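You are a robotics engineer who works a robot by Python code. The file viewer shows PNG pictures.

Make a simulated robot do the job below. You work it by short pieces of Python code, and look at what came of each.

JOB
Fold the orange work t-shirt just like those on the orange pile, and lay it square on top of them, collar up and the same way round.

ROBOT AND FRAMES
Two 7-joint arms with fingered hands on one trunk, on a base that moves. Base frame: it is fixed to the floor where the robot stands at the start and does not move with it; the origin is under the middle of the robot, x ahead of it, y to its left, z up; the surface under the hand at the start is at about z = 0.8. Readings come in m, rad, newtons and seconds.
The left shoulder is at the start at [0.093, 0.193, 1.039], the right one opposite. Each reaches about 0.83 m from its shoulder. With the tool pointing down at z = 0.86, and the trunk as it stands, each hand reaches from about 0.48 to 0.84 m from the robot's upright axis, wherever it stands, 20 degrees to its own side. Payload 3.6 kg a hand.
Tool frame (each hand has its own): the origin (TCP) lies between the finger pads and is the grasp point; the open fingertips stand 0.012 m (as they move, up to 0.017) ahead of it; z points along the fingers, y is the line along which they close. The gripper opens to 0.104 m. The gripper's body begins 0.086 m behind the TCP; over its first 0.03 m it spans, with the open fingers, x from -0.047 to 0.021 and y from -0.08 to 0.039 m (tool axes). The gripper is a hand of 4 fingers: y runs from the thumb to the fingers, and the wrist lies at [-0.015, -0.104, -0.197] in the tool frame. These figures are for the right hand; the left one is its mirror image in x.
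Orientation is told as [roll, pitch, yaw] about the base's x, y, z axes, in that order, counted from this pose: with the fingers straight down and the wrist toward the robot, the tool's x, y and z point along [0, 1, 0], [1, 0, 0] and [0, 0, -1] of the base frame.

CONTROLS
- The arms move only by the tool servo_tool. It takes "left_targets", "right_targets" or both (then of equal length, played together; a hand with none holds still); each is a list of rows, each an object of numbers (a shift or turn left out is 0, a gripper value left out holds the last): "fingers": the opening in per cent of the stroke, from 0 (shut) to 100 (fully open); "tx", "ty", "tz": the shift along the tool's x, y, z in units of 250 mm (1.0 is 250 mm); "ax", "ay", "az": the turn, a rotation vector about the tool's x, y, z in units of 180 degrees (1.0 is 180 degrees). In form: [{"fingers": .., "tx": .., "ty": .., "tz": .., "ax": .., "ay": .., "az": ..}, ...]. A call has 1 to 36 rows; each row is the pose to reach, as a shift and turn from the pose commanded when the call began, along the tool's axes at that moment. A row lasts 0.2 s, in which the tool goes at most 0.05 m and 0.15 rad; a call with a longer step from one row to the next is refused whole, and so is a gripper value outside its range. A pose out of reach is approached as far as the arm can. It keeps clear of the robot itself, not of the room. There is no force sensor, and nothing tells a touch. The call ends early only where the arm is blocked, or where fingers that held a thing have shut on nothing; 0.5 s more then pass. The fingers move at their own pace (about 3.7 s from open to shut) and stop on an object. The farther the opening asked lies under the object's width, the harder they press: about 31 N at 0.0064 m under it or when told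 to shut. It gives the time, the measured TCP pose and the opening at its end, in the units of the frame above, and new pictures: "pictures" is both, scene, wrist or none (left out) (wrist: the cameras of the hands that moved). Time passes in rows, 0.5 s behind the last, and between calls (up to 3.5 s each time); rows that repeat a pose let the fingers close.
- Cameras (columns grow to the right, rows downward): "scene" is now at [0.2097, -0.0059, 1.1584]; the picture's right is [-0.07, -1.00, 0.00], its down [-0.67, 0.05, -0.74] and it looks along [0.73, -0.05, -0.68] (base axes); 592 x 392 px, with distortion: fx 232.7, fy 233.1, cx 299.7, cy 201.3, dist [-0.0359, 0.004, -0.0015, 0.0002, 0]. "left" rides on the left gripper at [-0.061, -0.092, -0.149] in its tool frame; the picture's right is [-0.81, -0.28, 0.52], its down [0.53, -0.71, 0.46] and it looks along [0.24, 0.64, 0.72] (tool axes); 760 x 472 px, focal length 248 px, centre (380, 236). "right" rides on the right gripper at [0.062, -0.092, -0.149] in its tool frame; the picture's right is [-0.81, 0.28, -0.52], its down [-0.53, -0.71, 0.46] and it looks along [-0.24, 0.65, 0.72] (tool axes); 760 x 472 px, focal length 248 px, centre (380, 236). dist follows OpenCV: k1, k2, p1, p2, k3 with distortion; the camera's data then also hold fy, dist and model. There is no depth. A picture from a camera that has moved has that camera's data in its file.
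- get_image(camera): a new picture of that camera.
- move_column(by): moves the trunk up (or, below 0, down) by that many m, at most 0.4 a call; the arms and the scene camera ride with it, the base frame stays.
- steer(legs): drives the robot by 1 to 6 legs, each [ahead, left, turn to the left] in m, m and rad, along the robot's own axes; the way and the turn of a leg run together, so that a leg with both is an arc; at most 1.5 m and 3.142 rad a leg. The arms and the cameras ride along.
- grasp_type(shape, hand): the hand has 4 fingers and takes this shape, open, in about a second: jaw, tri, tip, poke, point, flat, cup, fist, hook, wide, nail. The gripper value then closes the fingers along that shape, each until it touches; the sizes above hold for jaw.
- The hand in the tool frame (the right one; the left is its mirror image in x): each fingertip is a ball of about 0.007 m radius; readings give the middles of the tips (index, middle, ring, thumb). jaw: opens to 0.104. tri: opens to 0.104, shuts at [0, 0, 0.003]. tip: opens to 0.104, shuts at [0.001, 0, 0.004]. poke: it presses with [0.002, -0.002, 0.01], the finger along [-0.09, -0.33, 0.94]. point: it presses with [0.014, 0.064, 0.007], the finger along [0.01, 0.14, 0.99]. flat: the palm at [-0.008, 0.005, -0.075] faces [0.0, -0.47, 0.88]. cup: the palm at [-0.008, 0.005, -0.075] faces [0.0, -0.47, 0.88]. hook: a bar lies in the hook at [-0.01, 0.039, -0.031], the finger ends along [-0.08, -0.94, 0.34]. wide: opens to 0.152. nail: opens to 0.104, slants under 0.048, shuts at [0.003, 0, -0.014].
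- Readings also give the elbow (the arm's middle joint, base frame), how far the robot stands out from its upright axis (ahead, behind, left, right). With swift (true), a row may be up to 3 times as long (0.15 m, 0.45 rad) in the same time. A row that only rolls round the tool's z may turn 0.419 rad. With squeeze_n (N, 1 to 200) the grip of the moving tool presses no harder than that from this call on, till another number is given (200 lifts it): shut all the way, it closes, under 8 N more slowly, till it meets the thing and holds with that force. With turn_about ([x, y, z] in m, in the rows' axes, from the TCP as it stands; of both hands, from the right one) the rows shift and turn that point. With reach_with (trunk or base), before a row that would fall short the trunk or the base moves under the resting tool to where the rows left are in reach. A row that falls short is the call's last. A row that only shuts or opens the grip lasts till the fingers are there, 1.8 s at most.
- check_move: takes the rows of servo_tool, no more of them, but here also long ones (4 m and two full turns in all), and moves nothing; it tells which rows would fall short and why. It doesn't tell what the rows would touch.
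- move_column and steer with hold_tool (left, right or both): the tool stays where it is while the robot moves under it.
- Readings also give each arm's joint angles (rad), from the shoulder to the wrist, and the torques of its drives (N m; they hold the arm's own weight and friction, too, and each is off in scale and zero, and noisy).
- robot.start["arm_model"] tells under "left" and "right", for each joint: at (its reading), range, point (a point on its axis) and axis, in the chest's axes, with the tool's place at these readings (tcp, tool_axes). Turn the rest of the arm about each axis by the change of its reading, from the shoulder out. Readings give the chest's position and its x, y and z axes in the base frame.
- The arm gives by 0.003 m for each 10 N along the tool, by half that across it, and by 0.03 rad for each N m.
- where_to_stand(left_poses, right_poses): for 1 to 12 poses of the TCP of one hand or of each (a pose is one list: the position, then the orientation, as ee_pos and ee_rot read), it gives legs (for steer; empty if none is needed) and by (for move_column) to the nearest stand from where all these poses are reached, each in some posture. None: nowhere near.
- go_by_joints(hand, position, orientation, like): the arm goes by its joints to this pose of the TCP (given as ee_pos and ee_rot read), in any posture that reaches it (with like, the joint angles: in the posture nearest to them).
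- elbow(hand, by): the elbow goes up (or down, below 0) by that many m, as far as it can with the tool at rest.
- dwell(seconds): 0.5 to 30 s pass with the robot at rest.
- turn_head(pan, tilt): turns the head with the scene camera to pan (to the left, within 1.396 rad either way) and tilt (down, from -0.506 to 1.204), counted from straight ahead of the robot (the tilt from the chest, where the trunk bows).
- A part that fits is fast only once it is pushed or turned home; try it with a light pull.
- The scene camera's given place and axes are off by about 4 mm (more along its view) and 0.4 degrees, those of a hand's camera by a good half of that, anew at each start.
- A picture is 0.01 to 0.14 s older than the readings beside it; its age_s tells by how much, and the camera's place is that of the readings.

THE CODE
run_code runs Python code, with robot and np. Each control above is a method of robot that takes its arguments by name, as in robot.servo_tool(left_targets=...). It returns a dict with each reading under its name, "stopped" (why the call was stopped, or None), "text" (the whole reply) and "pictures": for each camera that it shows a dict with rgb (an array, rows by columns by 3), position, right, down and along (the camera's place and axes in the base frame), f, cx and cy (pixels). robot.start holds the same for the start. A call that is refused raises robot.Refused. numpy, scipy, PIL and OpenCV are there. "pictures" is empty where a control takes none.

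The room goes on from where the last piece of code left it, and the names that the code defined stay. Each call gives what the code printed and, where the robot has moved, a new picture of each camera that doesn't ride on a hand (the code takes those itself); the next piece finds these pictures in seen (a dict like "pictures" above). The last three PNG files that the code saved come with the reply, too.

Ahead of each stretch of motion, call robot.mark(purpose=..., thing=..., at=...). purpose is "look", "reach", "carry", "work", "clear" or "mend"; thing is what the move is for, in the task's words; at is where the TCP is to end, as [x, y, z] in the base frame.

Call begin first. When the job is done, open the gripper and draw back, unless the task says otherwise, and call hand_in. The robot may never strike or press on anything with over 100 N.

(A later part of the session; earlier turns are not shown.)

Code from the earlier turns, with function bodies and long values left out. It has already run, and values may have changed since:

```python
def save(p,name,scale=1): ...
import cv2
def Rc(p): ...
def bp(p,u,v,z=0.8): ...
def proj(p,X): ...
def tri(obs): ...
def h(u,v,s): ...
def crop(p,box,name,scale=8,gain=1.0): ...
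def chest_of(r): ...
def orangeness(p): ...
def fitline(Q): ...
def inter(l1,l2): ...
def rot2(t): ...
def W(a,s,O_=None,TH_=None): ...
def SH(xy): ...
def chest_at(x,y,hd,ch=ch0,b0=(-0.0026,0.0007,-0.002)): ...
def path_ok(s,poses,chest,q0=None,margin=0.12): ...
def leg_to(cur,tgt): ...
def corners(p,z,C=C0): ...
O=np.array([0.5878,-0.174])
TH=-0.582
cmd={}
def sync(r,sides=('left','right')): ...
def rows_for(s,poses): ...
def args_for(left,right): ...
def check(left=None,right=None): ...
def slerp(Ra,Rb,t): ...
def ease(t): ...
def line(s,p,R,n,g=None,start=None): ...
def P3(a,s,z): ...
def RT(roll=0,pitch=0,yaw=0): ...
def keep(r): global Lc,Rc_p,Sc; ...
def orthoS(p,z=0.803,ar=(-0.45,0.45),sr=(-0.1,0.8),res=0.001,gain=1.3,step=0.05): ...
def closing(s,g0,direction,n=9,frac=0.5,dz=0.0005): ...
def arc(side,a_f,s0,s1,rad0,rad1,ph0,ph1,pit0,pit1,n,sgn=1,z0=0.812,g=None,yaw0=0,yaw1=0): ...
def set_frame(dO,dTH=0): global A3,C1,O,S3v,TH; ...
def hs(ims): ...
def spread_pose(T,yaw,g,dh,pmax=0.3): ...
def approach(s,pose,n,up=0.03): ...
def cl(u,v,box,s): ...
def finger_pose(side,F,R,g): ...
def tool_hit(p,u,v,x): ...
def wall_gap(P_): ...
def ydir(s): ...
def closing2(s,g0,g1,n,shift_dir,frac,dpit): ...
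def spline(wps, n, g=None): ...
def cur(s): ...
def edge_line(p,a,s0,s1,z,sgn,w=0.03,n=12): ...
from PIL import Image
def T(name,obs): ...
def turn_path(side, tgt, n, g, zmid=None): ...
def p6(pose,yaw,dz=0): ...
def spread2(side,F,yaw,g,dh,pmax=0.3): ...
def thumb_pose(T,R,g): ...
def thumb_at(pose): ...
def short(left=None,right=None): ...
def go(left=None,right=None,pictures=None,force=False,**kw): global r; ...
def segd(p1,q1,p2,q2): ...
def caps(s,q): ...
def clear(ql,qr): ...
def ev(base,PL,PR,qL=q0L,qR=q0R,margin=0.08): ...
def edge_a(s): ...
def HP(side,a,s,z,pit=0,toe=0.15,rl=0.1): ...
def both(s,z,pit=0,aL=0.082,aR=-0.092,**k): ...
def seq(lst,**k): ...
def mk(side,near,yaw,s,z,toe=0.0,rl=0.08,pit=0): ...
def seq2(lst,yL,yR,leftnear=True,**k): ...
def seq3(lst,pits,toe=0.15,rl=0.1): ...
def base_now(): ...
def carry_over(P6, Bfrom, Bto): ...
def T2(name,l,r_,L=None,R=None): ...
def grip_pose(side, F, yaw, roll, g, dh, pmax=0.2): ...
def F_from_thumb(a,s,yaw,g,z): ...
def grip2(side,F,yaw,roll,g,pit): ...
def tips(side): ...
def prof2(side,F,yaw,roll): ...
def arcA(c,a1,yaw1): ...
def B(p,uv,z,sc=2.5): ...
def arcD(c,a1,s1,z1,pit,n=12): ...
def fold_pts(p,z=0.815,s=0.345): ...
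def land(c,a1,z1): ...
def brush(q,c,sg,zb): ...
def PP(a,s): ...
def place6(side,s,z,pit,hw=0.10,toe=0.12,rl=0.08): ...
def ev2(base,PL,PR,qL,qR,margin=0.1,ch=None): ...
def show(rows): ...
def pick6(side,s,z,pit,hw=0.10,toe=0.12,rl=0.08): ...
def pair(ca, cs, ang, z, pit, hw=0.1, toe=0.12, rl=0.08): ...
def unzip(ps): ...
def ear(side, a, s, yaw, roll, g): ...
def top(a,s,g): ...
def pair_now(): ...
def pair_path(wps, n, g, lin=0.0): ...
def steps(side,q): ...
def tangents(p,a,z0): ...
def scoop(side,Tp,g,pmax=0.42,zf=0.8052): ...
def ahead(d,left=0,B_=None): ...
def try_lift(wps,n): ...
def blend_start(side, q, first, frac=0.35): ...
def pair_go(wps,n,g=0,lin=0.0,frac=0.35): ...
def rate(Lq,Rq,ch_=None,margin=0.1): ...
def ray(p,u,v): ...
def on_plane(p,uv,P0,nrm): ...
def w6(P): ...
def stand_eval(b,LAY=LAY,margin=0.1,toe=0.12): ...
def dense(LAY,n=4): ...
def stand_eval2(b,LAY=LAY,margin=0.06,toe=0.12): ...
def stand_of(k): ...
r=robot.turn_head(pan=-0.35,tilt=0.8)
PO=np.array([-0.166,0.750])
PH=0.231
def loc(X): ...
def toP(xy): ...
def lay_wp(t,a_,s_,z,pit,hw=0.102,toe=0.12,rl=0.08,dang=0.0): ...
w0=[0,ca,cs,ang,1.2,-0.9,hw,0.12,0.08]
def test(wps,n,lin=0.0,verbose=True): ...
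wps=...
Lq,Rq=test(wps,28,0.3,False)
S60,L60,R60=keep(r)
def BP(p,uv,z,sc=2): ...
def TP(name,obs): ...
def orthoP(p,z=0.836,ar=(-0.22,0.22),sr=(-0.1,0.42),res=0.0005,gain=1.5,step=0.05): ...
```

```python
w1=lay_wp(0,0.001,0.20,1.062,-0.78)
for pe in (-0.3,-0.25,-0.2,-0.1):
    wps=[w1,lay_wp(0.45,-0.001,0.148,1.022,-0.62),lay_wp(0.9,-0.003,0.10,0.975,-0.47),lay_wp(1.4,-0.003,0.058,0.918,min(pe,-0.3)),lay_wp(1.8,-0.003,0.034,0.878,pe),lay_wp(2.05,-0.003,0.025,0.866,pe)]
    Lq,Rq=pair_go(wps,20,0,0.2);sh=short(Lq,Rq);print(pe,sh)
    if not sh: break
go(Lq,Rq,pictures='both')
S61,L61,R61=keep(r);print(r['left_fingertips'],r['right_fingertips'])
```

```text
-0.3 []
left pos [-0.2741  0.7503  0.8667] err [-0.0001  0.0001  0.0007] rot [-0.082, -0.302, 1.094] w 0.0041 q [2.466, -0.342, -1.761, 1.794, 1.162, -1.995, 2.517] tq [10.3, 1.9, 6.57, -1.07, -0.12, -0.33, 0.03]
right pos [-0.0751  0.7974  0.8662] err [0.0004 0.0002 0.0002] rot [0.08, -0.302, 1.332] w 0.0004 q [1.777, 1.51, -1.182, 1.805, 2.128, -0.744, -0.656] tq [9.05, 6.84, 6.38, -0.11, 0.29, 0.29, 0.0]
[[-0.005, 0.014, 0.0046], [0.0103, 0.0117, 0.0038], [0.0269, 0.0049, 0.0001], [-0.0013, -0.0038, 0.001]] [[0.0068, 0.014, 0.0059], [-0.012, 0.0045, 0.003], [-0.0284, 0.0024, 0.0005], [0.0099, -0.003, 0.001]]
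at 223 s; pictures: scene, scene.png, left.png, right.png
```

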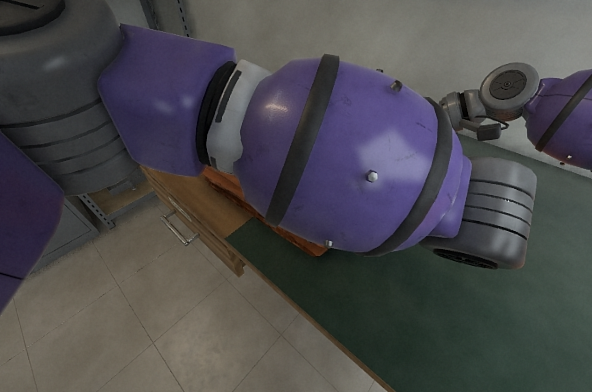

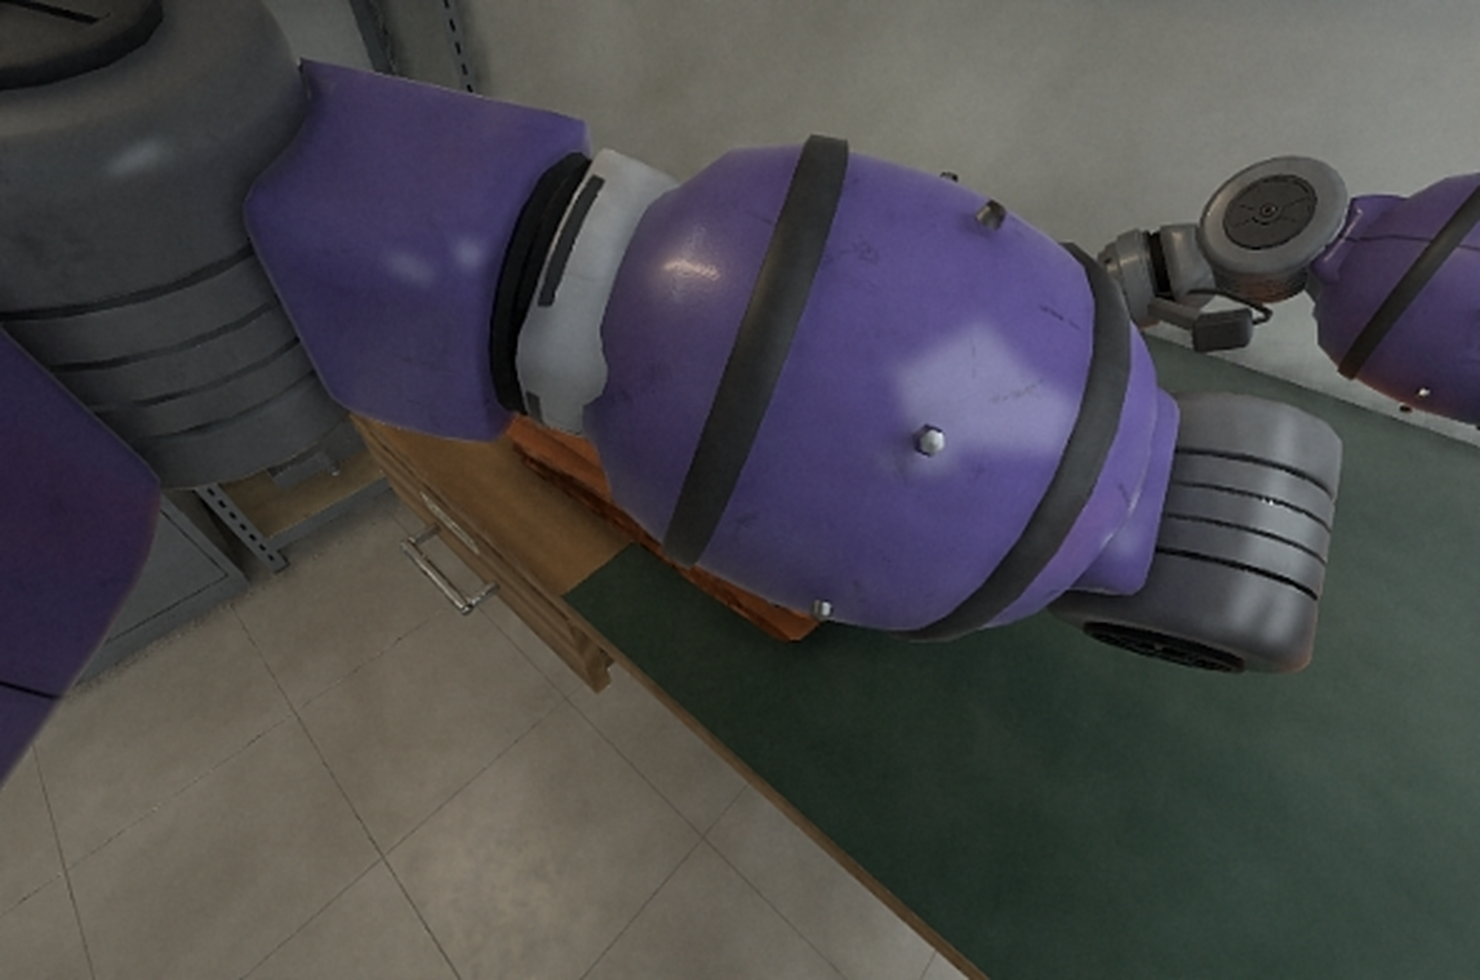

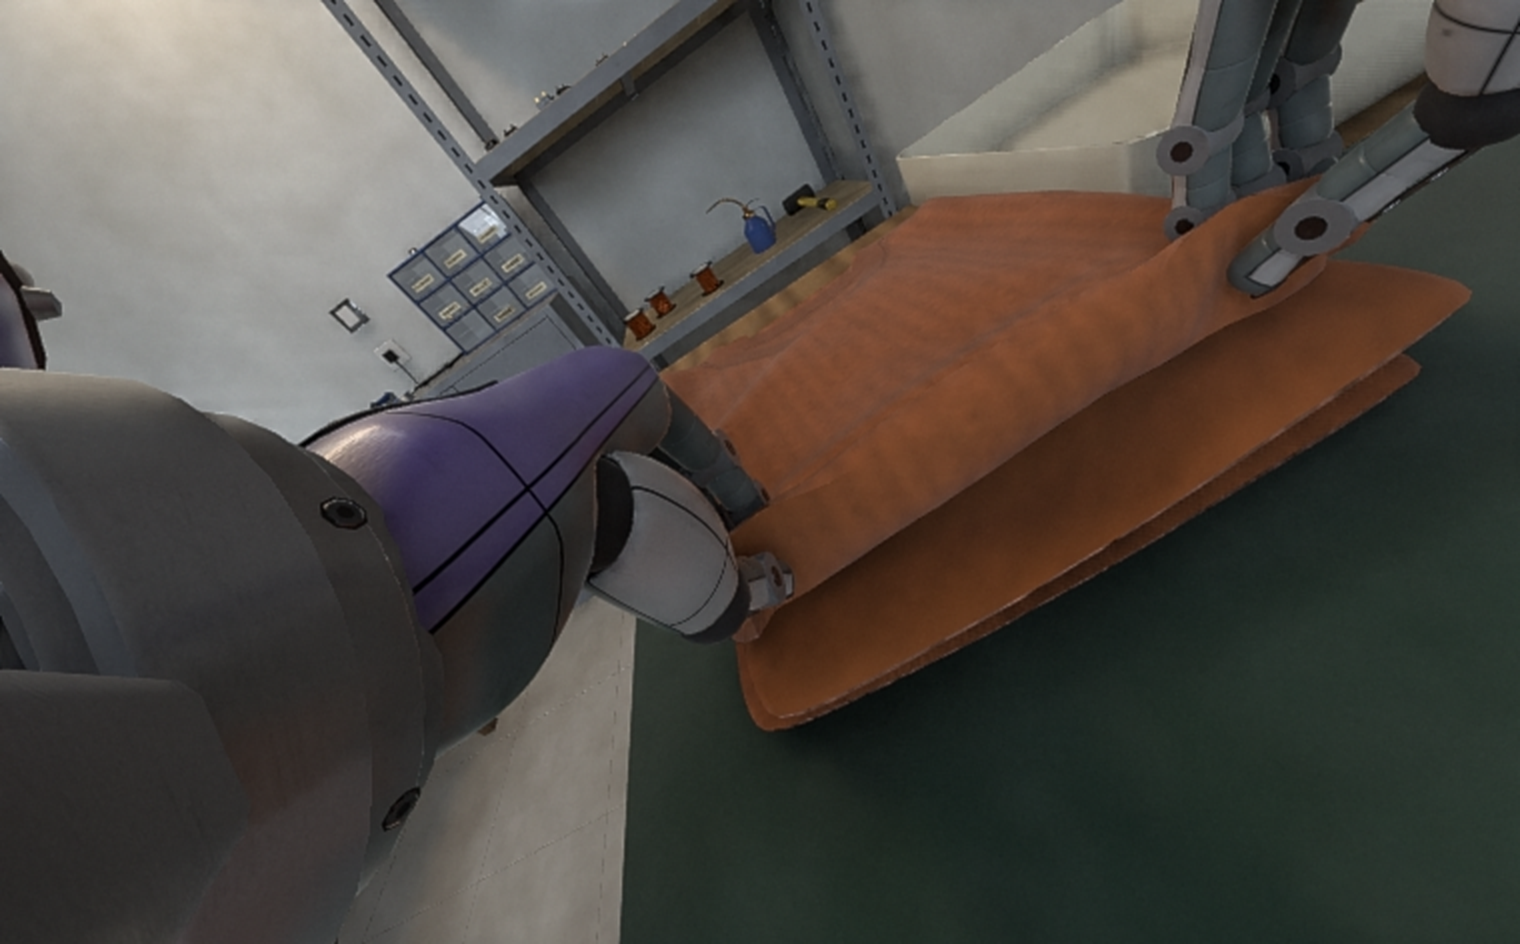

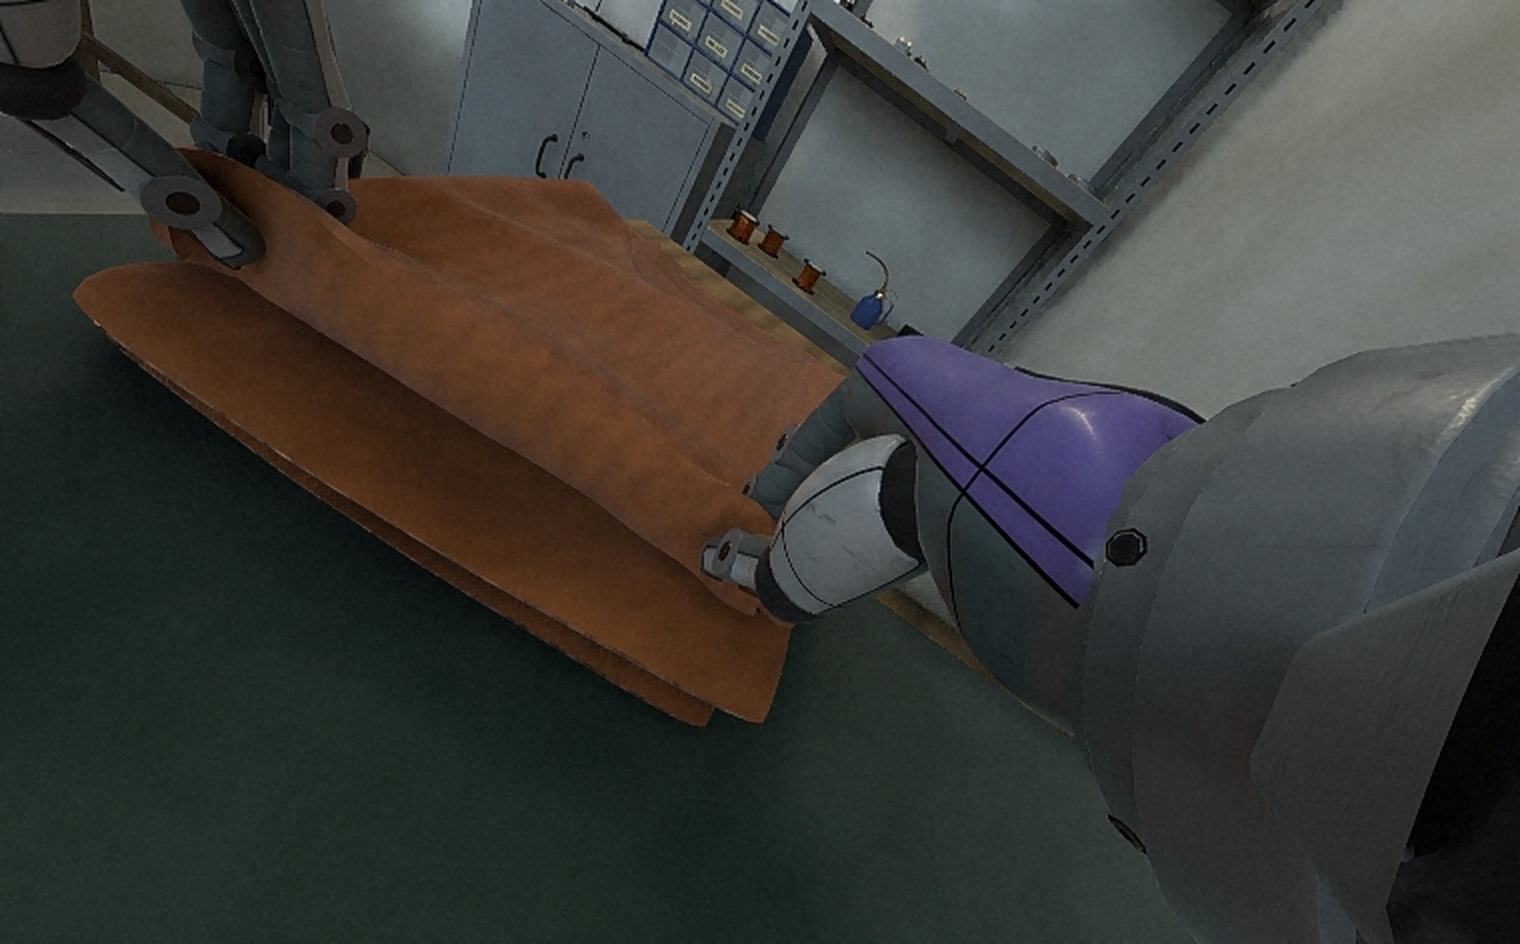

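```python
TP('pile fold far corner',[(L61,1470,295,2),(R61,762,722,2)])
TP('pile fold near corner',[(L61,762,712,2),(R61,76,296,2)])
TP('low far corner',[(L61,1420,370,2),(R61,705,726,2)])
for z in (0.826,0.832):
    print(z,'L edge',[BP(L61,uv,z) for uv in [(790,716),(900,671),(1000,616),(1100,551),(1250,452),(1400,355)]])
    print(z,'R edge',[BP(R61,uv,z) for uv in [(100,327),(230,422),(400,530),(550,617),(700,698)]])
crop(L61,(320,80,520,220),'c1.png',7,1.6)
crop(R61,(260,70,460,210),'c2.png',7,1.8)
for s_ in('left','right'): print(s_,[np.round([*toP(t),t[2]],4).tolist() for t in tips(s_)])
```

```text
pile fold far corner [ 0.1338 -0.0011  0.8273] [0.0015 0.0015]
pile fold near corner [-0.1362  0.0018  0.8283] [0.0008 0.0008]
low far corner [ 0.1195 -0.0017  0.8076] [0.0016 0.0016]
0.826 L edge [[-0.1272, -0.0031], [-0.0844, -0.0104], [-0.0463, -0.0122], [-0.0076, -0.011], [0.0492, -0.0087], [0.1031, -0.0072]]
0.826 R edge [[-0.1227, -0.0026], [-0.0712, -0.0072], [-0.008, -0.0084], [0.0488, -0.0069], [0.109, -0.0033]]
0.832 L edge [[-0.1251, -0.0072], [-0.0839, -0.0142], [-0.0473, -0.016], [-0.01, -0.0148], [0.0446, -0.0126], [0.0965, -0.0112]]
0.832 R edge [[-0.1156, -0.0068], [-0.066, -0.0112], [-0.0052, -0.0124], [0.0495, -0.0109], [0.1075, -0.0074]]
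left [[-0.0981, 0.0389, 0.8669], [-0.1135, 0.0387, 0.8658], [-0.1312, 0.0336, 0.866], [-0.1042, 0.0215, 0.8647]]
right [[0.0903, 0.0394, 0.8653], [0.1103, 0.0322, 0.8638], [0.127, 0.0318, 0.8643], [0.0898, 0.0214, 0.8651]]
at 223 s; pictures: c1.png, c2.png
```

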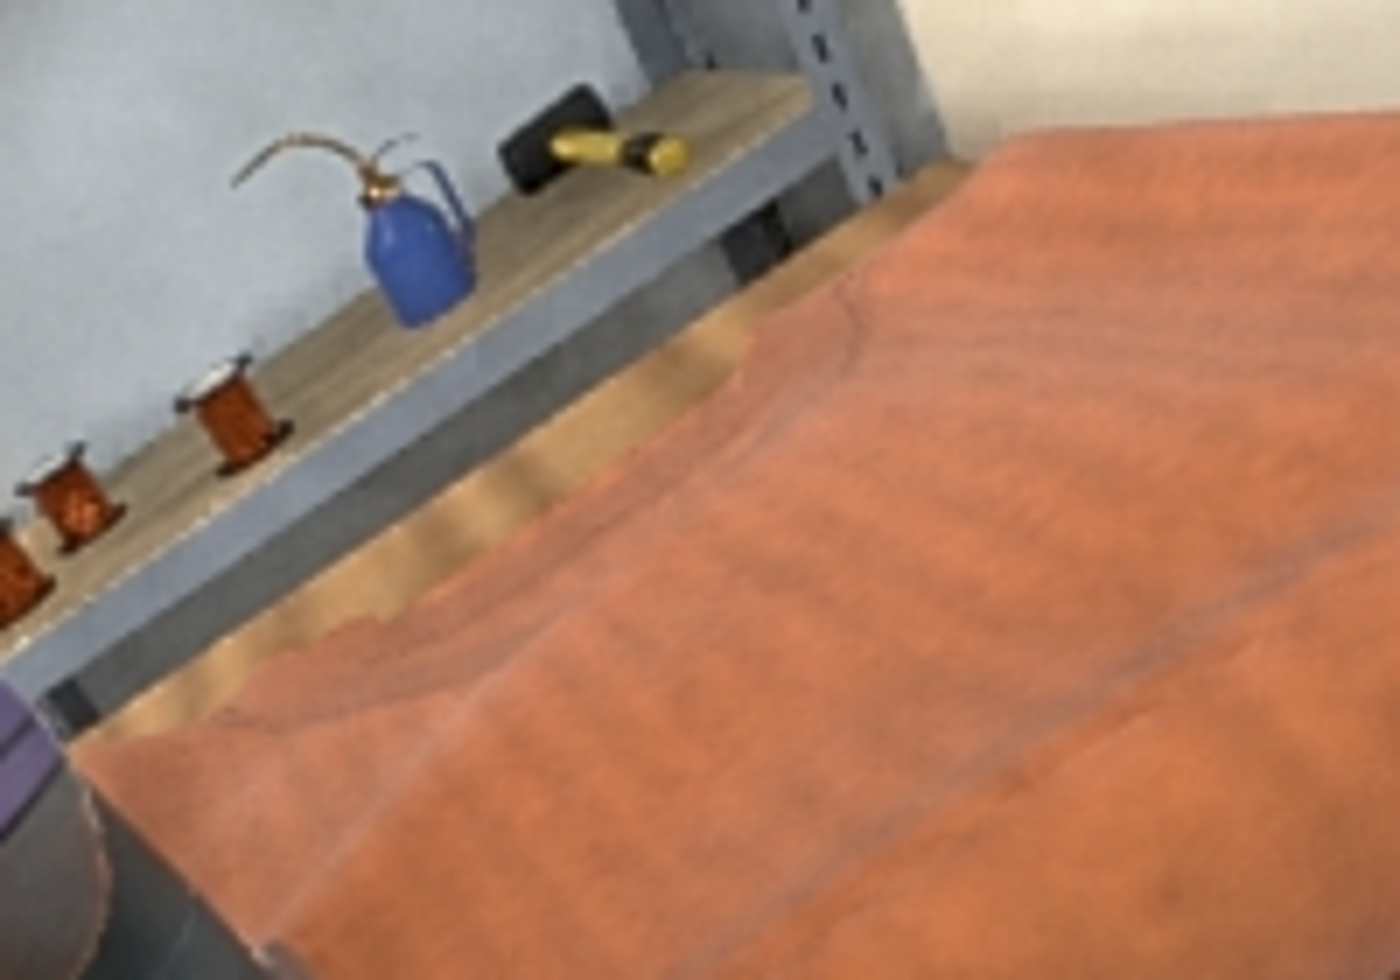

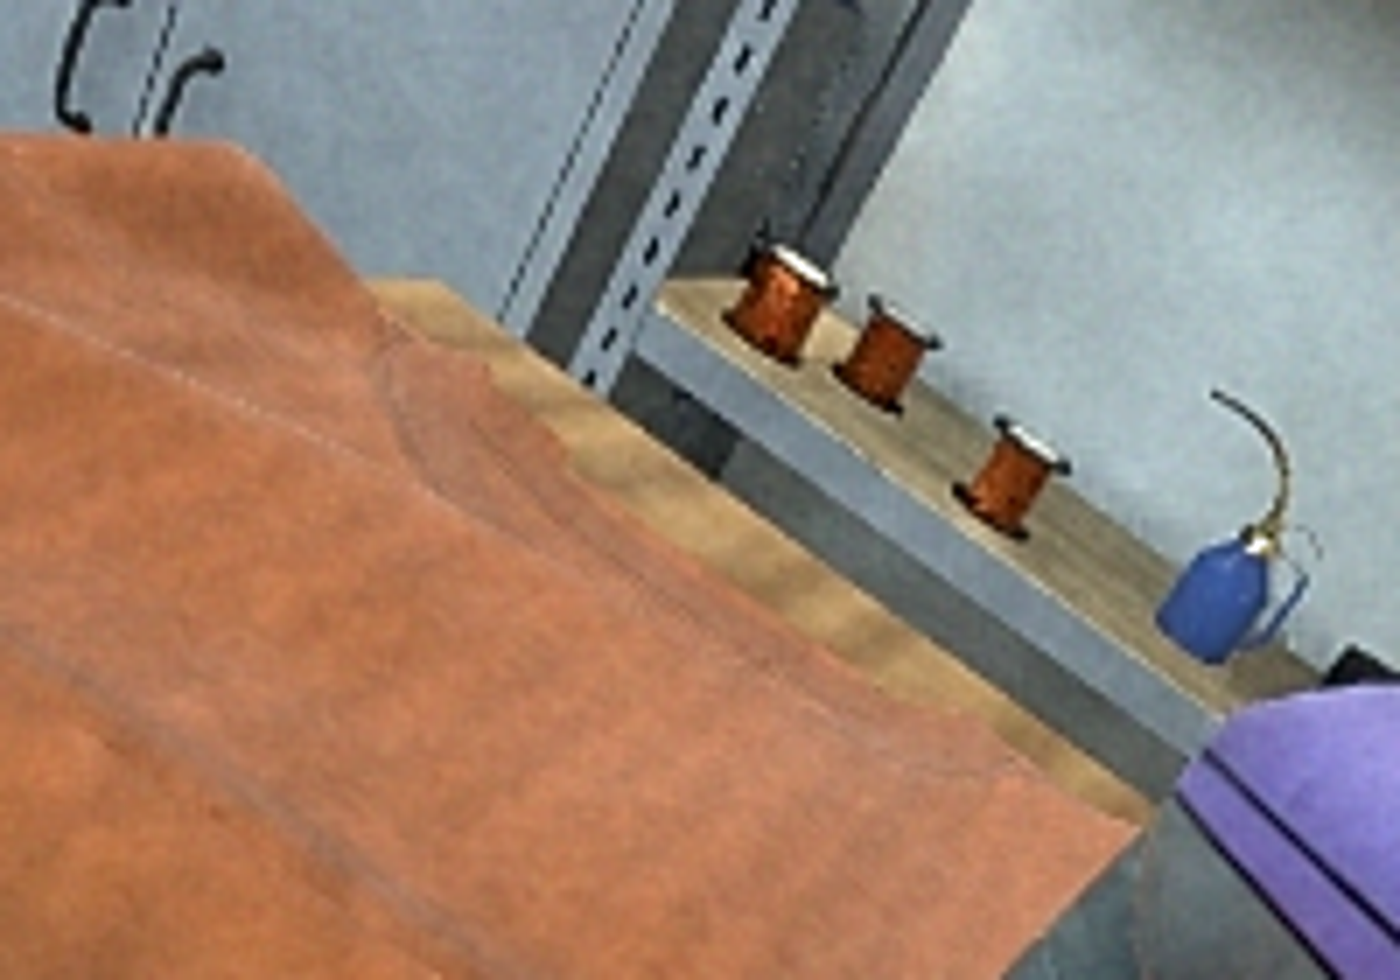

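```python
def cL(x,y): return (L61,(320+x/7)*2,(80+y/7)*2,2)
def cR(x,y): return (R61,(260+x/7)*2,(70+y/7)*2,2)
TP('collar seam near',[cL(215,718),cR(395,330)])
TP('collar seam far',[cL(840,280),cR(1035,770)])
TP('neck near',[cL(275,658),cR(485,362)])
TP('neck far',[cL(765,322),cR(975,715)])
for z in (0.855,0.862):
  print(z,'far shoulder',BP(L61,((320+1020/7)*2,(80+132/7)*2),z),'near shoulder',BP(R61,((260+235/7)*2,(70+145/7)*2),z))
# standing fold apex: cut with planes s'=const
def on_s(p,uv,s_):
    X=on_plane(p,h(*uv,2),P3(*PP(0,s_),0.85),np.r_[W(*PP(0,1))-W(*PP(0,0)),0]);return np.round([toP(SH(X))[0],X[2]],4).tolist()
for s_ in (0.015,0.025,0.035):
    print(s_,'apex L',[on_s(L61,uv,s_) for uv in [(1310,180),(1250,198),(1180,245),(1100,282),(1000,335)]],'\n   R',[on_s(R61,uv,s_) for uv in [(190,148),(270,178),(350,230),(450,285),(600,380)]])
save(S61,'c1.png',1)
```

```text
collar seam near [-0.0995  0.3169  0.8508] [0.0006 0.0006]
collar seam far [0.0895 0.3269 0.8486] [0.0011 0.0011]
neck near [-0.0787  0.3223  0.8542] [0.0018 0.0018]
neck far [0.0689 0.328  0.8507] [0.0014 0.0014]
0.855 far shoulder [0.1386, 0.3169] near shoulder [-0.1699, 0.3557]
0.862 far shoulder [0.1273, 0.2939] near shoulder [-0.1572, 0.3306]
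0.015 apex L [[0.0963, 0.8867], [0.0771, 0.8932], [0.0545, 0.8929], [0.0289, 0.8976], [-0.0036, 0.9015]] 
   R [[-0.1082, 0.8926], [-0.083, 0.8992], [-0.0577, 0.8995], [-0.0257, 0.9028], [0.0246, 0.9041]]
0.025 apex L [[0.1095, 0.8789], [0.0888, 0.8859], [0.0645, 0.8856], [0.0368, 0.8907], [0.0018, 0.8949]] 
   R [[-0.122, 0.8853], [-0.0948, 0.8924], [-0.0675, 0.8927], [-0.033, 0.8963], [0.0213, 0.8977]]
0.035 apex L [[0.1228, 0.8712], [0.1005, 0.8787], [0.0744, 0.8784], [0.0448, 0.8838], [0.0072, 0.8883]] 
   R [[-0.1357, 0.878], [-0.1065, 0.8857], [-0.0773, 0.886], [-0.0402, 0.8898], [0.018, 0.8913]]
at 223 s; pictures: c1.png
```

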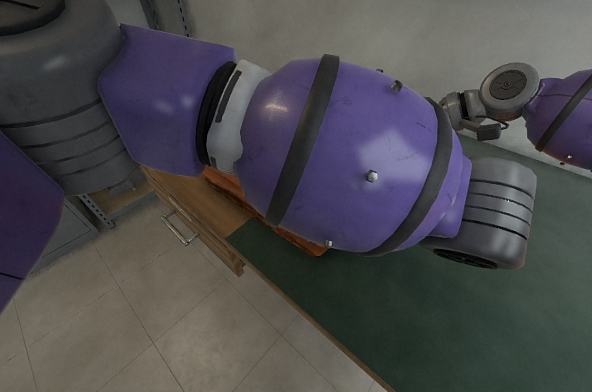

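```python
def Fnow(side):
    p,R=cmd[side];return p+R@np.array([0.011 if side=='left' else -0.011,0.009,0.004])
FL,FR=Fnow('left'),Fnow('right')
yL=PH+np.pi/2-0.12;yR=PH+np.pi/2+0.12
back=np.r_[W(*PP(0,-1))-W(*PP(0,0)),0]
n=11;Lq=[];Rq=[]
for i in range(1,n+1):
    t=i/n;g=4+44*t;pit=-0.3+0.33*t
    d=back*0.004*t
    Lq.append(finger_pose('left',FL+d,RT(-0.08,pit,yL),g));Rq.append(finger_pose('right',FR+d,RT(0.08,pit,yR),g))
print(steps('left',Lq),steps('right',Rq),short(Lq,Rq))
robot.mark(purpose='clear',thing='orange work t-shirt, let go of its fold edge',at=[float(x) for x in Rq[-1][0]])
go(Lq,Rq,pictures='both')
S62,L62,R62=keep(r)
for s_ in('left','right'): print(s_,[np.round([*toP(t),t[2]],4).tolist() for t in tips(s_)])
```

```text
[0.002 0.03 ] [0.002 0.03 ] []
left pos [-0.2707  0.7248  0.8692] err [-0.0001  0.0001 -0.0006] rot [-0.084, 0.028, 1.091] w 0.0485 q [2.417, -0.229, -1.614, 1.794, 1.306, -1.866, 2.447] tq [12.01, 2.31, 7.22, -1.28, -0.36, -0.51, 0.05]
right pos [-0.067   0.7729  0.8698] err [ 0.0001  0.0002 -0.    ] rot [0.08, 0.028, 1.332] w 0.0496 q [1.983, 1.41, -1.23, 1.766, 1.843, -1.143, -0.356] tq [9.96, 3.81, 6.52, 0.79, 0.43, 0.41, 0.0]
left [[-0.0978, 0.0306, 0.865], [-0.1141, 0.0325, 0.8636], [-0.1298, 0.0345, 0.8659], [-0.112, -0.0327, 0.8669]]
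right [[0.0913, 0.0303, 0.866], [0.1092, 0.032, 0.8643], [0.1258, 0.0352, 0.8659], [0.1053, -0.033, 0.8675]]
at 226 s; pictures: scene, scene.png, left.png, right.png
```

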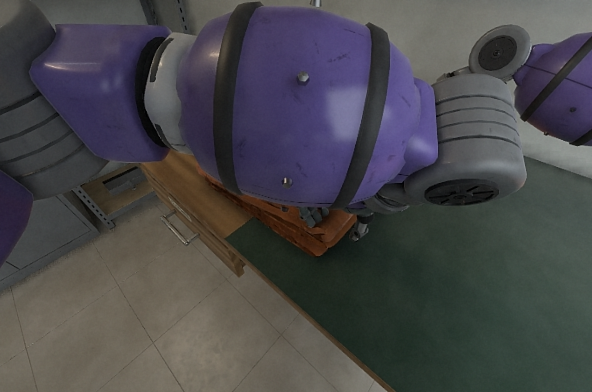

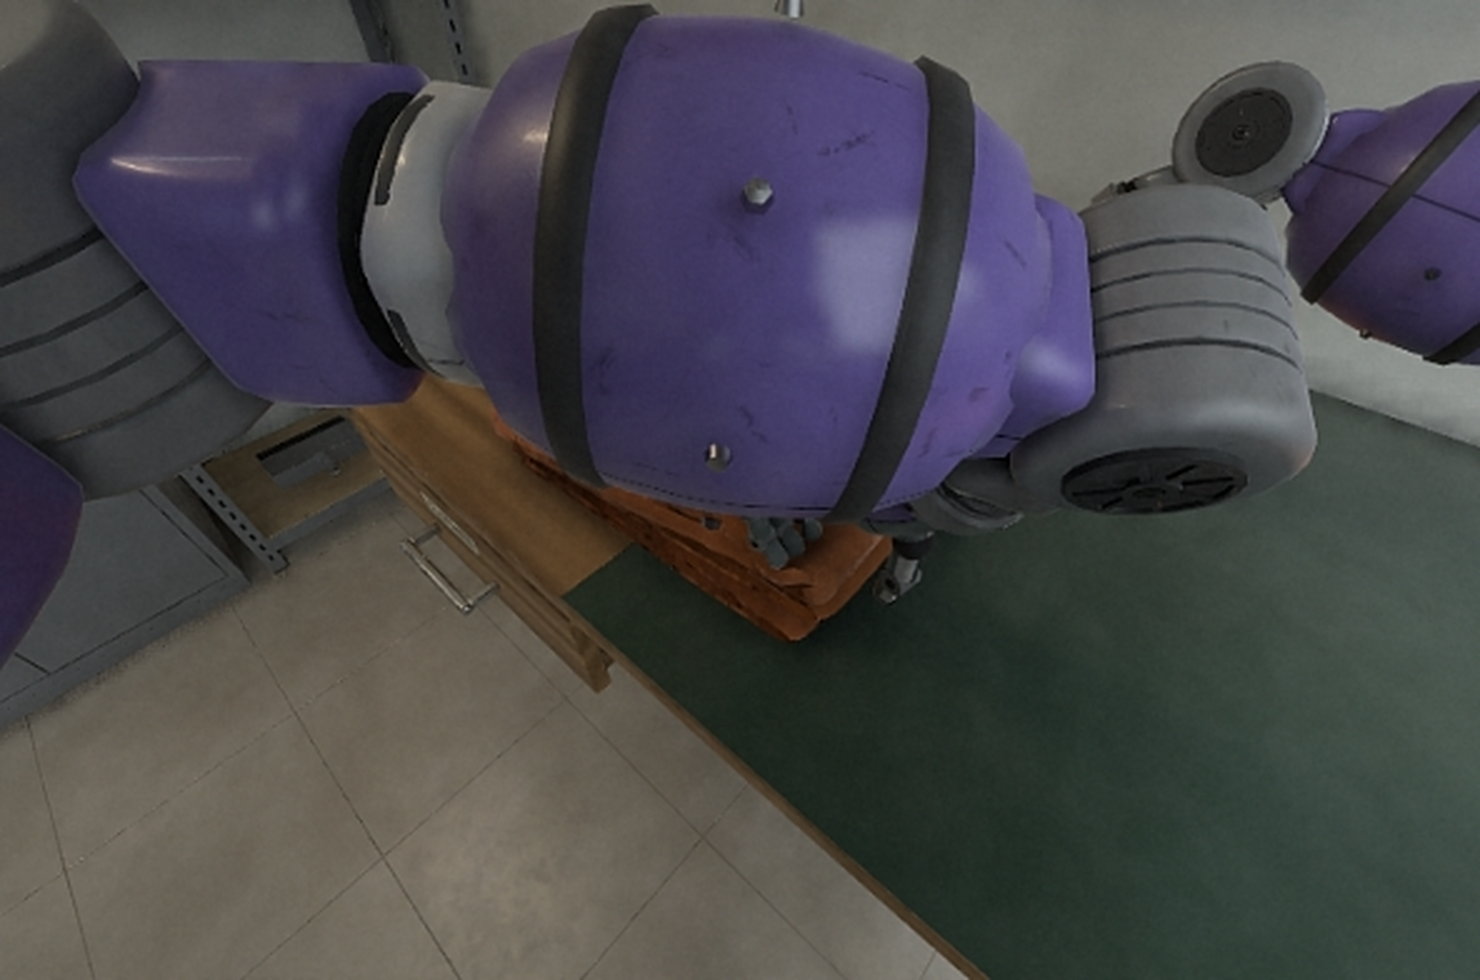

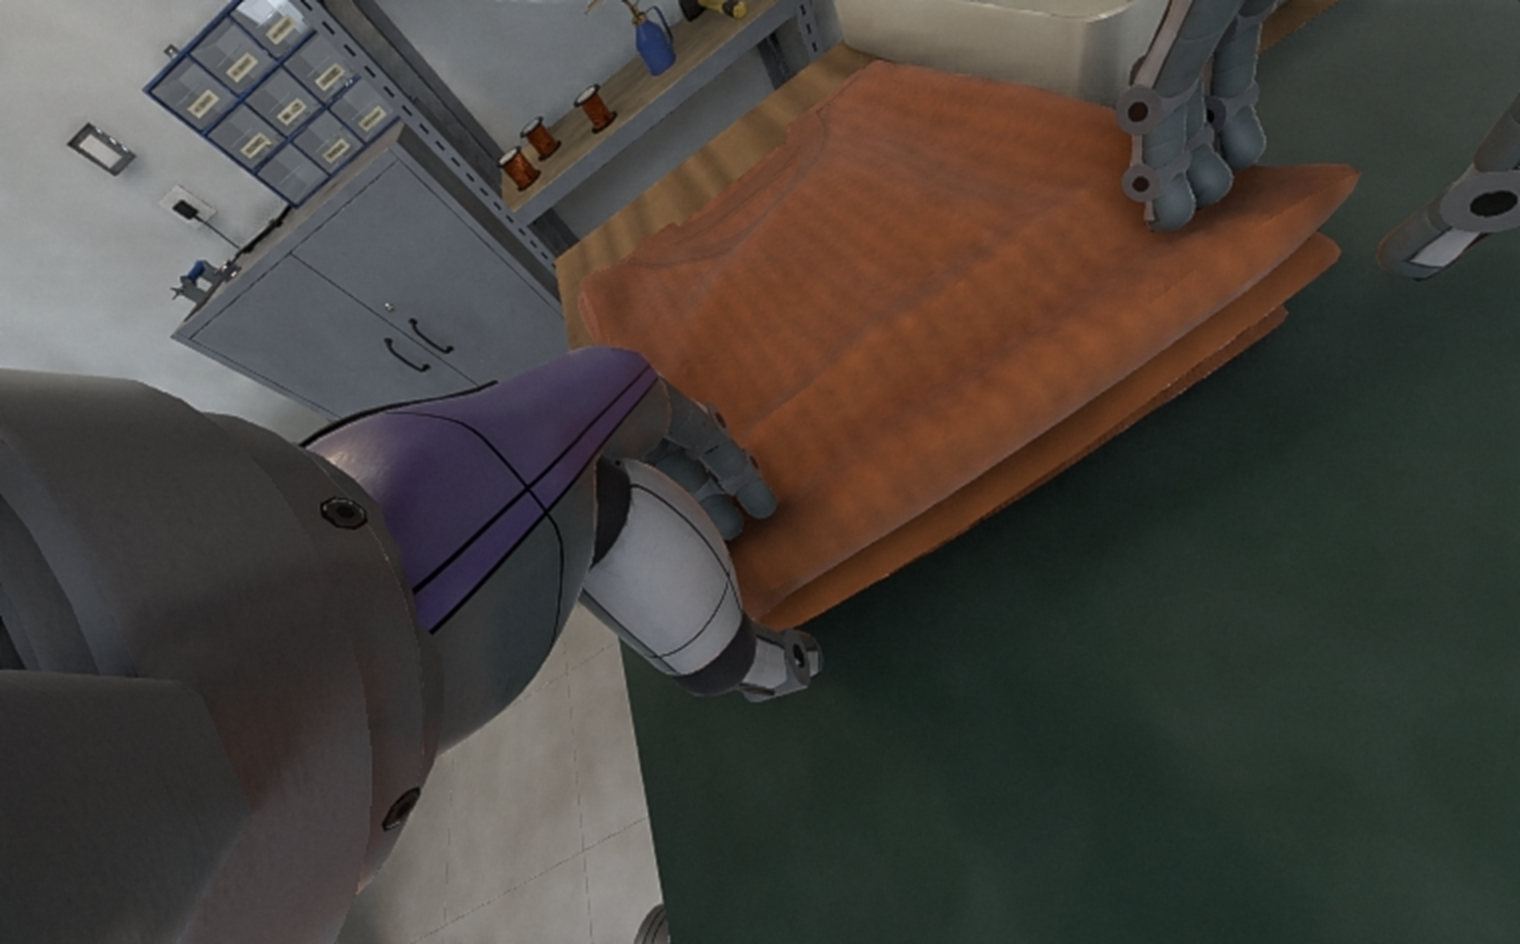

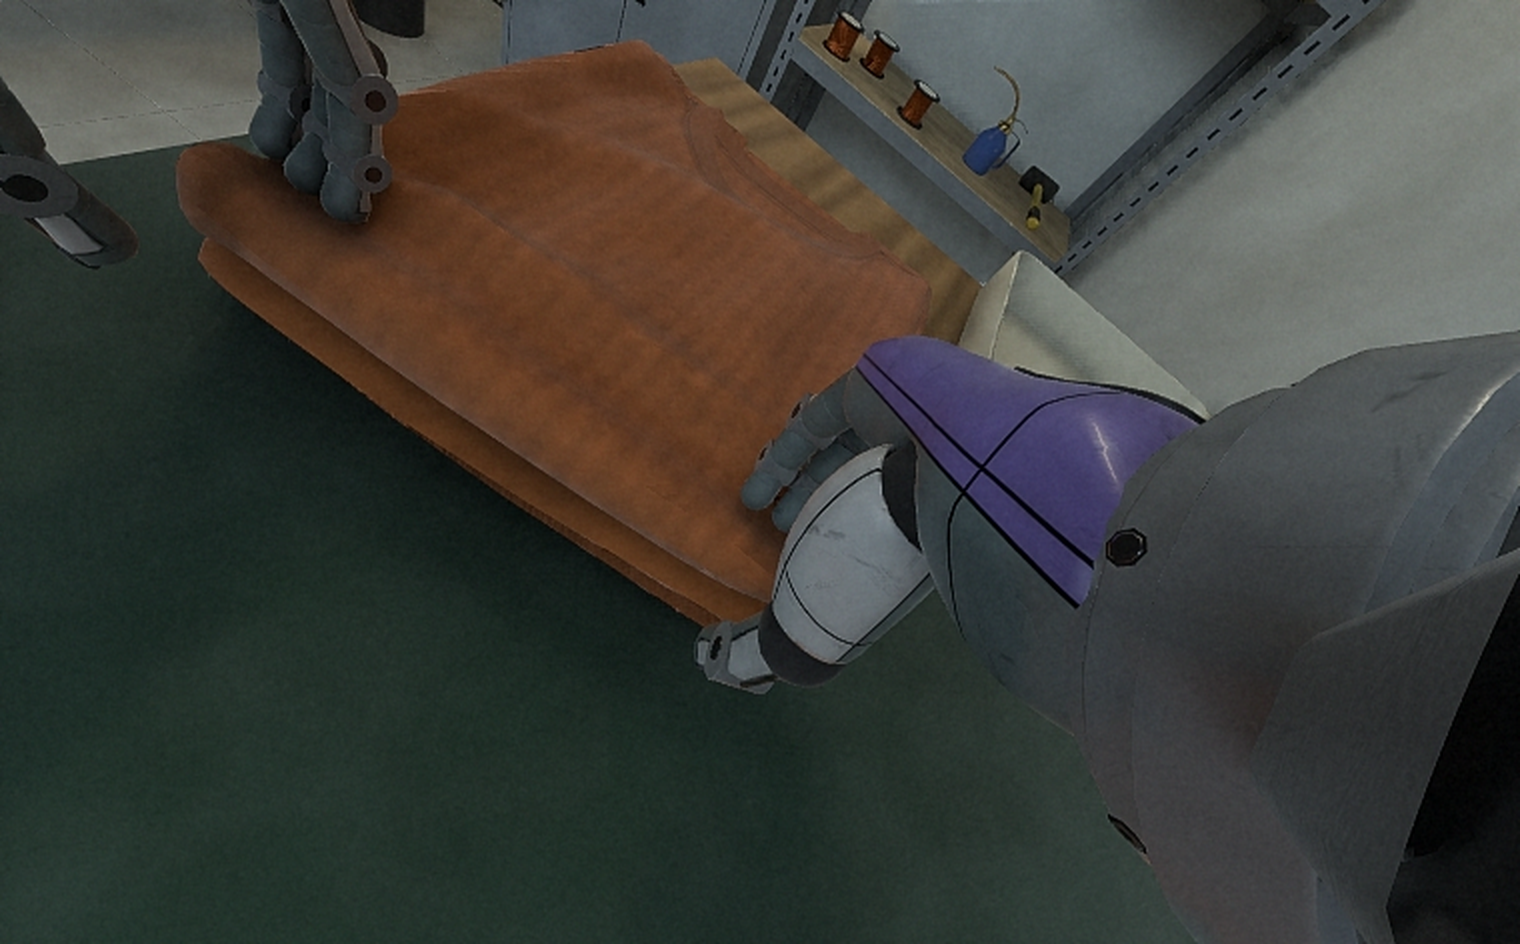

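```python
print(r['time'],r['left_grip_width'],r['right_grip_width'])
for z in (0.845,0.852):
    print(z,'fold L',[BP(L62,uv,z) for uv in [(770,612),(900,540),(1050,445),(1200,328),(1300,245),(1358,176)]])
    print(z,'fold R',[BP(R62,uv,z) for uv in [(180,200),(260,270),(400,378),(550,478),(700,570)]])
TP('seam near',[(L62,615,264,2),(R62,692,98,2)])
TP('seam far',[(L62,817,110,2),(R62,886,254,2)])
TP('shoulder near',[(L62,585,280,2),(R62,645,42,2)])
TP('shoulder far',[(L62,878,61,2),(R62,928,284,2)])
Image.fromarray(np.hstack([orthoP(L62,z=0.853,res=0.0006),orthoP(R62,z=0.853,res=0.0006,gain=1.8)])).save('c1.png')
crop(S62,(190,150,380,270),'c2.png',7,1.8)
```

```text
226.1 0.0485 0.0496
0.845 fold L [[-0.1199, -0.0037], [-0.0616, -0.0091], [0.0024, -0.011], [0.0685, -0.0058], [0.1131, -0.0009], [0.147, 0.0088]]
0.845 fold R [[-0.142, 0.0057], [-0.1049, 0.0005], [-0.0438, -0.0041], [0.0206, -0.0038], [0.0887, -0.0006]]
0.852 fold L [[-0.118, -0.0072], [-0.0619, -0.0124], [-0.0004, -0.0142], [0.0631, -0.0092], [0.1059, -0.0045], [0.1386, 0.0048]]
0.852 fold R [[-0.1341, 0.0019], [-0.0984, -0.0032], [-0.0396, -0.0075], [0.0223, -0.0072], [0.0878, -0.0042]]
seam near [-0.1121  0.3456  0.8405] [0.0006 0.0006]
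seam far [0.0887 0.3264 0.8462] [0.0012 0.0012]
shoulder near [-0.1307  0.285   0.873 ] [0.0019 0.0019]
shoulder far [0.1248 0.2858 0.8647] [0.002 0.002]
at 226 s; pictures: c1.png, c2.png
```

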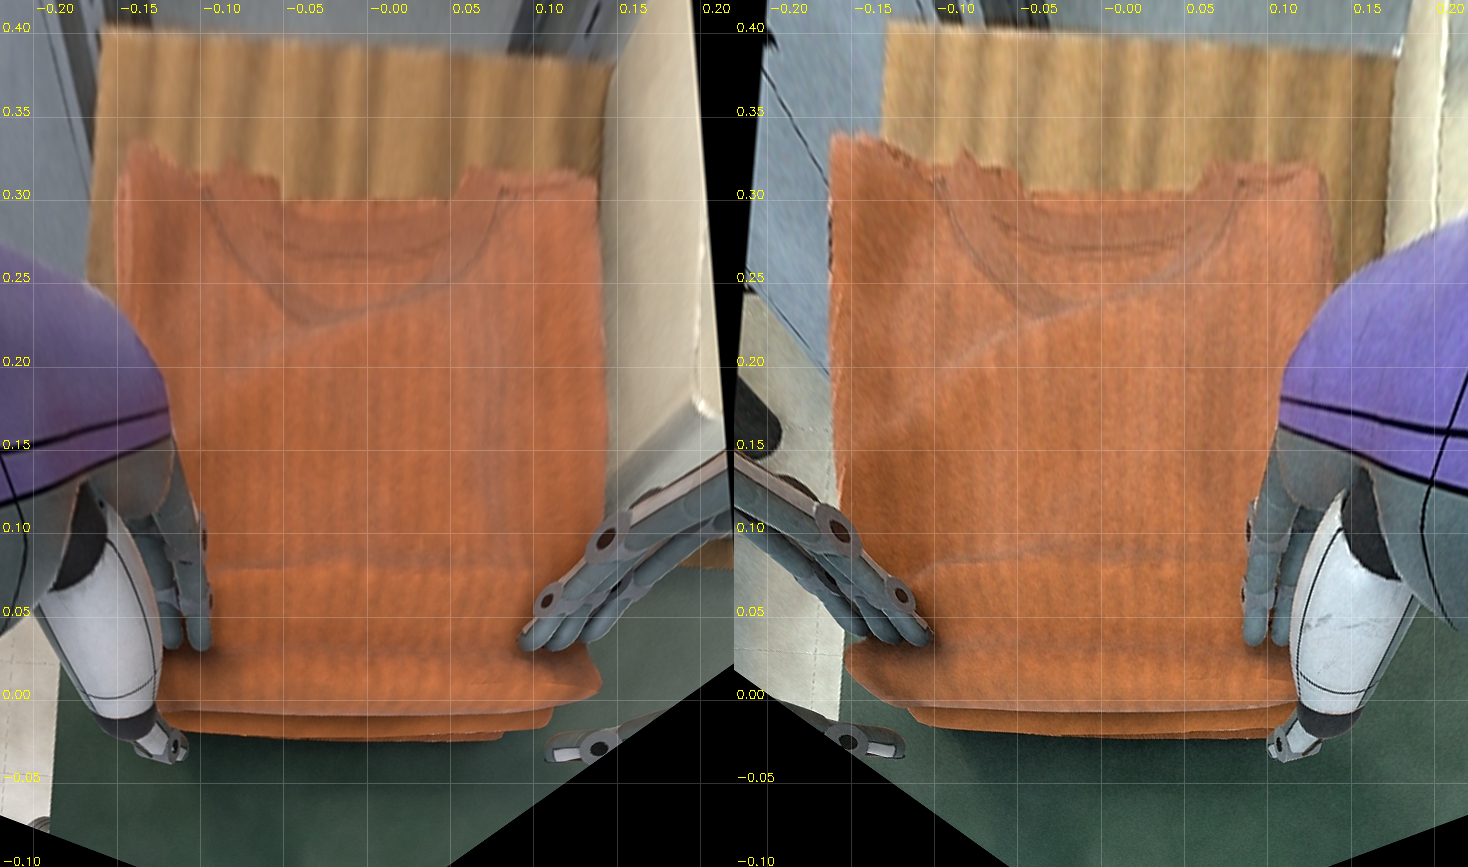

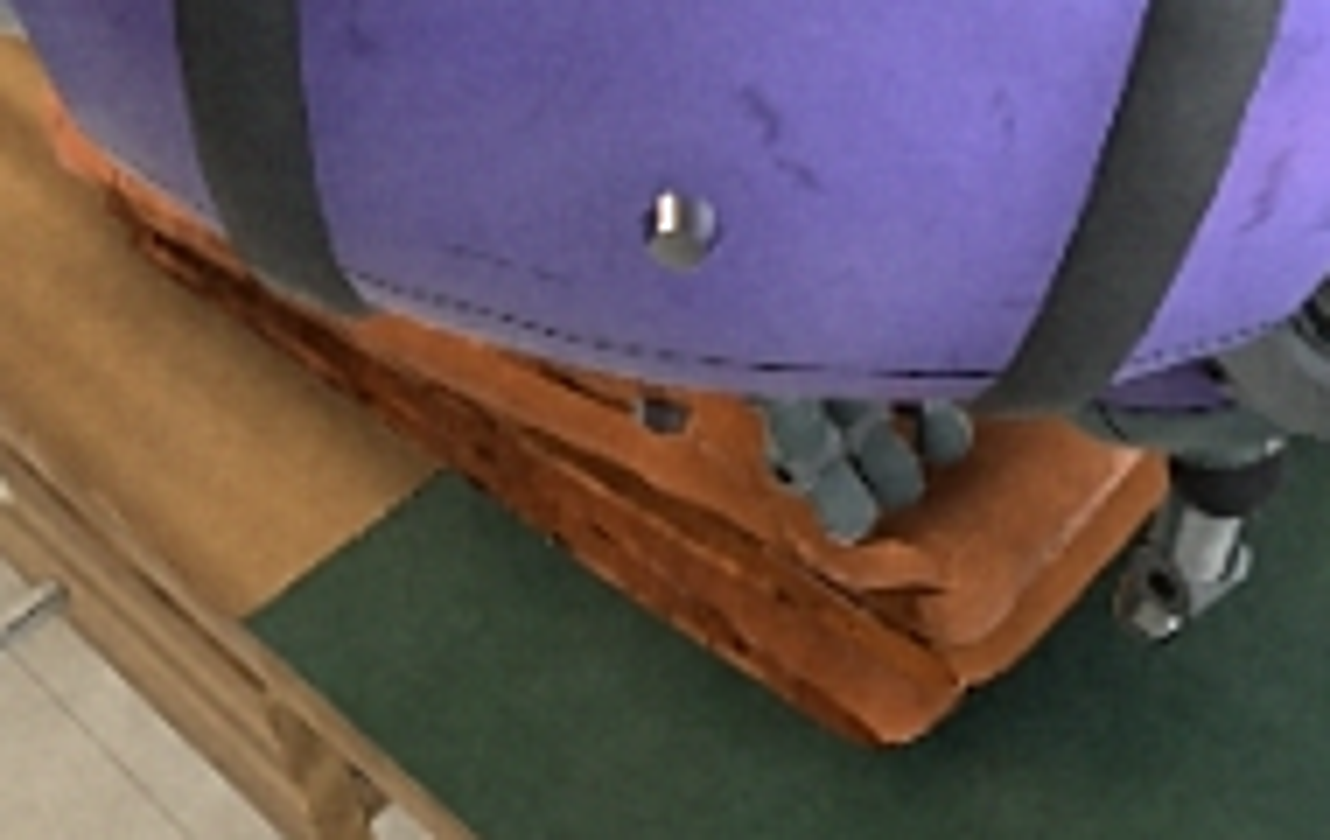

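```python
Bn=base_now();l0,r0=cur('left'),cur('right')
eL=ahead(0.50,0.10);eR=PP(0.20,-0.03)
mL_=np.array(l0[:2])+0.12*(eL-np.array(l0[:2]));mR_=np.array(r0[:2])+0.1*(eR-np.array(r0[:2]))
yl=l0[5]%(2*np.pi);yr=r0[5]%(2*np.pi)
WL=[[0,*l0[:5],yl],[0.12,l0[0]-0.003,l0[1]+0.002,0.895,l0[3],0.05,yl],[0.3,*mL_,0.935,l0[3],0.08,yl-0.08],[1,*eL,1.0,-0.05,0.15,Bn[2]-0.45]]
WR=[[0,*r0[:5],yr],[0.12,r0[0]+0.001,r0[1],0.895,r0[3],0.05,yr],[0.3,*mR_,0.935,r0[3],0.1,yr],[1,*eR,1.0,0.05,0.25,yr+0.05]]
n=18;gs=np.linspace(48,100,n+1)[1:]
Lq=[(p,R,float(g)) for (p,R,_),g in zip(spline(WL,n),gs)];Rq=[(p,R,float(g)) for (p,R,_),g in zip(spline(WR,n),gs)]
print(steps('left',Lq),steps('right',Rq),short(Lq,Rq))
rows=rate(Lq,Rq,margin=0.04);show(rows[::4]+[rows[-1]])
def cam_at(side,pose):
    p,R=pose[:2];m=1 if side=='right' else -1
    d=dict(position=p+R@np.array([0.062*m,-0.092,-0.149]),right=R@np.array([-0.81,0.28*m,-0.52*m]),down=R@np.array([-0.53*m,-0.71,0.46]),along=R@np.array([-0.24*m,0.65,0.72]),f=248,cx=380,cy=236)
    return d
C4=[P3(*PP(a_,s_),0.85) for a_,s_ in((-0.14,0),(0.135,0),(0.135,0.33),(-0.14,0.33))]
print(proj(cam_at('left',Lq[-1]),C4).round(),proj(cam_at('right',Rq[-1]),C4).round())
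```

```text
[0.025 0.084] [0.015 0.018] []
0.000 0.000 +0.08 [ 2.43 -0.22 -1.6   1.79  1.32 -1.87  2.43] [ 2.    1.41 -1.22  1.76  1.84 -1.17 -0.35]
0.000 0.000 +0.09 [ 2.48 -0.13 -1.49  1.82  1.39 -1.89  2.33] [ 2.1   1.35 -1.17  1.69  1.84 -1.36 -0.31]
0.000 0.000 +0.17 [ 2.5   0.15 -1.4   1.96  1.41 -1.83  2.01] [ 2.21  1.25 -1.15  1.53  1.81 -1.56 -0.33]
0.000 0.000 +0.26 [ 2.46  0.49 -1.31  2.02  1.45 -1.7   1.45] [ 2.3   1.16 -1.15  1.32  1.76 -1.73 -0.45]
0.000 0.000 +0.27 [ 2.39  0.74 -1.23  1.94  1.54 -1.59  0.84] [ 2.36  1.09 -1.16  1.12  1.69 -1.81 -0.6 ]
0.000 0.000 +0.27 [ 2.37  0.78 -1.22  1.91  1.56 -1.57  0.73] [ 2.37  1.08 -1.17  1.08  1.68 -1.82 -0.64]
[[678. 200.]
 [622.  25.]
 [399.  94.]
 [379. 219.]] [[116.  99.]
 [307. 250.]
 [421. 123.]
 [308.  16.]]
at 227 s; pictures: scene
```

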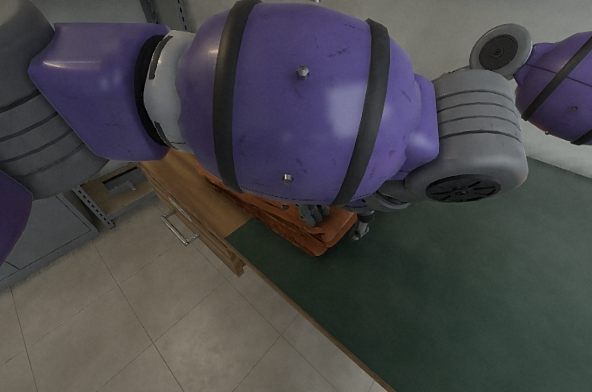

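```python
WL[-1][-1]=Bn[2]-0.36
Lq=[(p,R,float(g)) for (p,R,_),g in zip(spline(WL,n),gs)]
robot.mark(purpose='clear',thing='orange work t-shirt on the orange pile',at=[float(x) for x in Rq[-1][0]])
go(Lq,Rq,pictures='both')
S63,L63,R63=keep(r)
```

```text
left pos [-0.484   0.916   1.0001] err [-0.0005  0.0004  0.0001] rot [-0.054, 0.147, 0.281] w 0.1006 q [2.485, 0.798, -1.356, 1.932, 1.585, -1.51, 0.829] tq [12.32, -2.66, 7.32, -1.6, -0.26, 0.54, 0.08]
right pos [0.0358 0.7667 0.9995] err [ 0.0002 -0.0001 -0.0005] rot [0.054, 0.246, 1.384] w 0.0951 q [2.344, 1.073, -1.129, 1.077, 1.665, -1.829, -0.635] tq [14.05, -1.89, 4.71, 2.18, 0.35, 0.26, 0.06]
at 231 s; pictures: scene, scene.png, left.png, right.png
```

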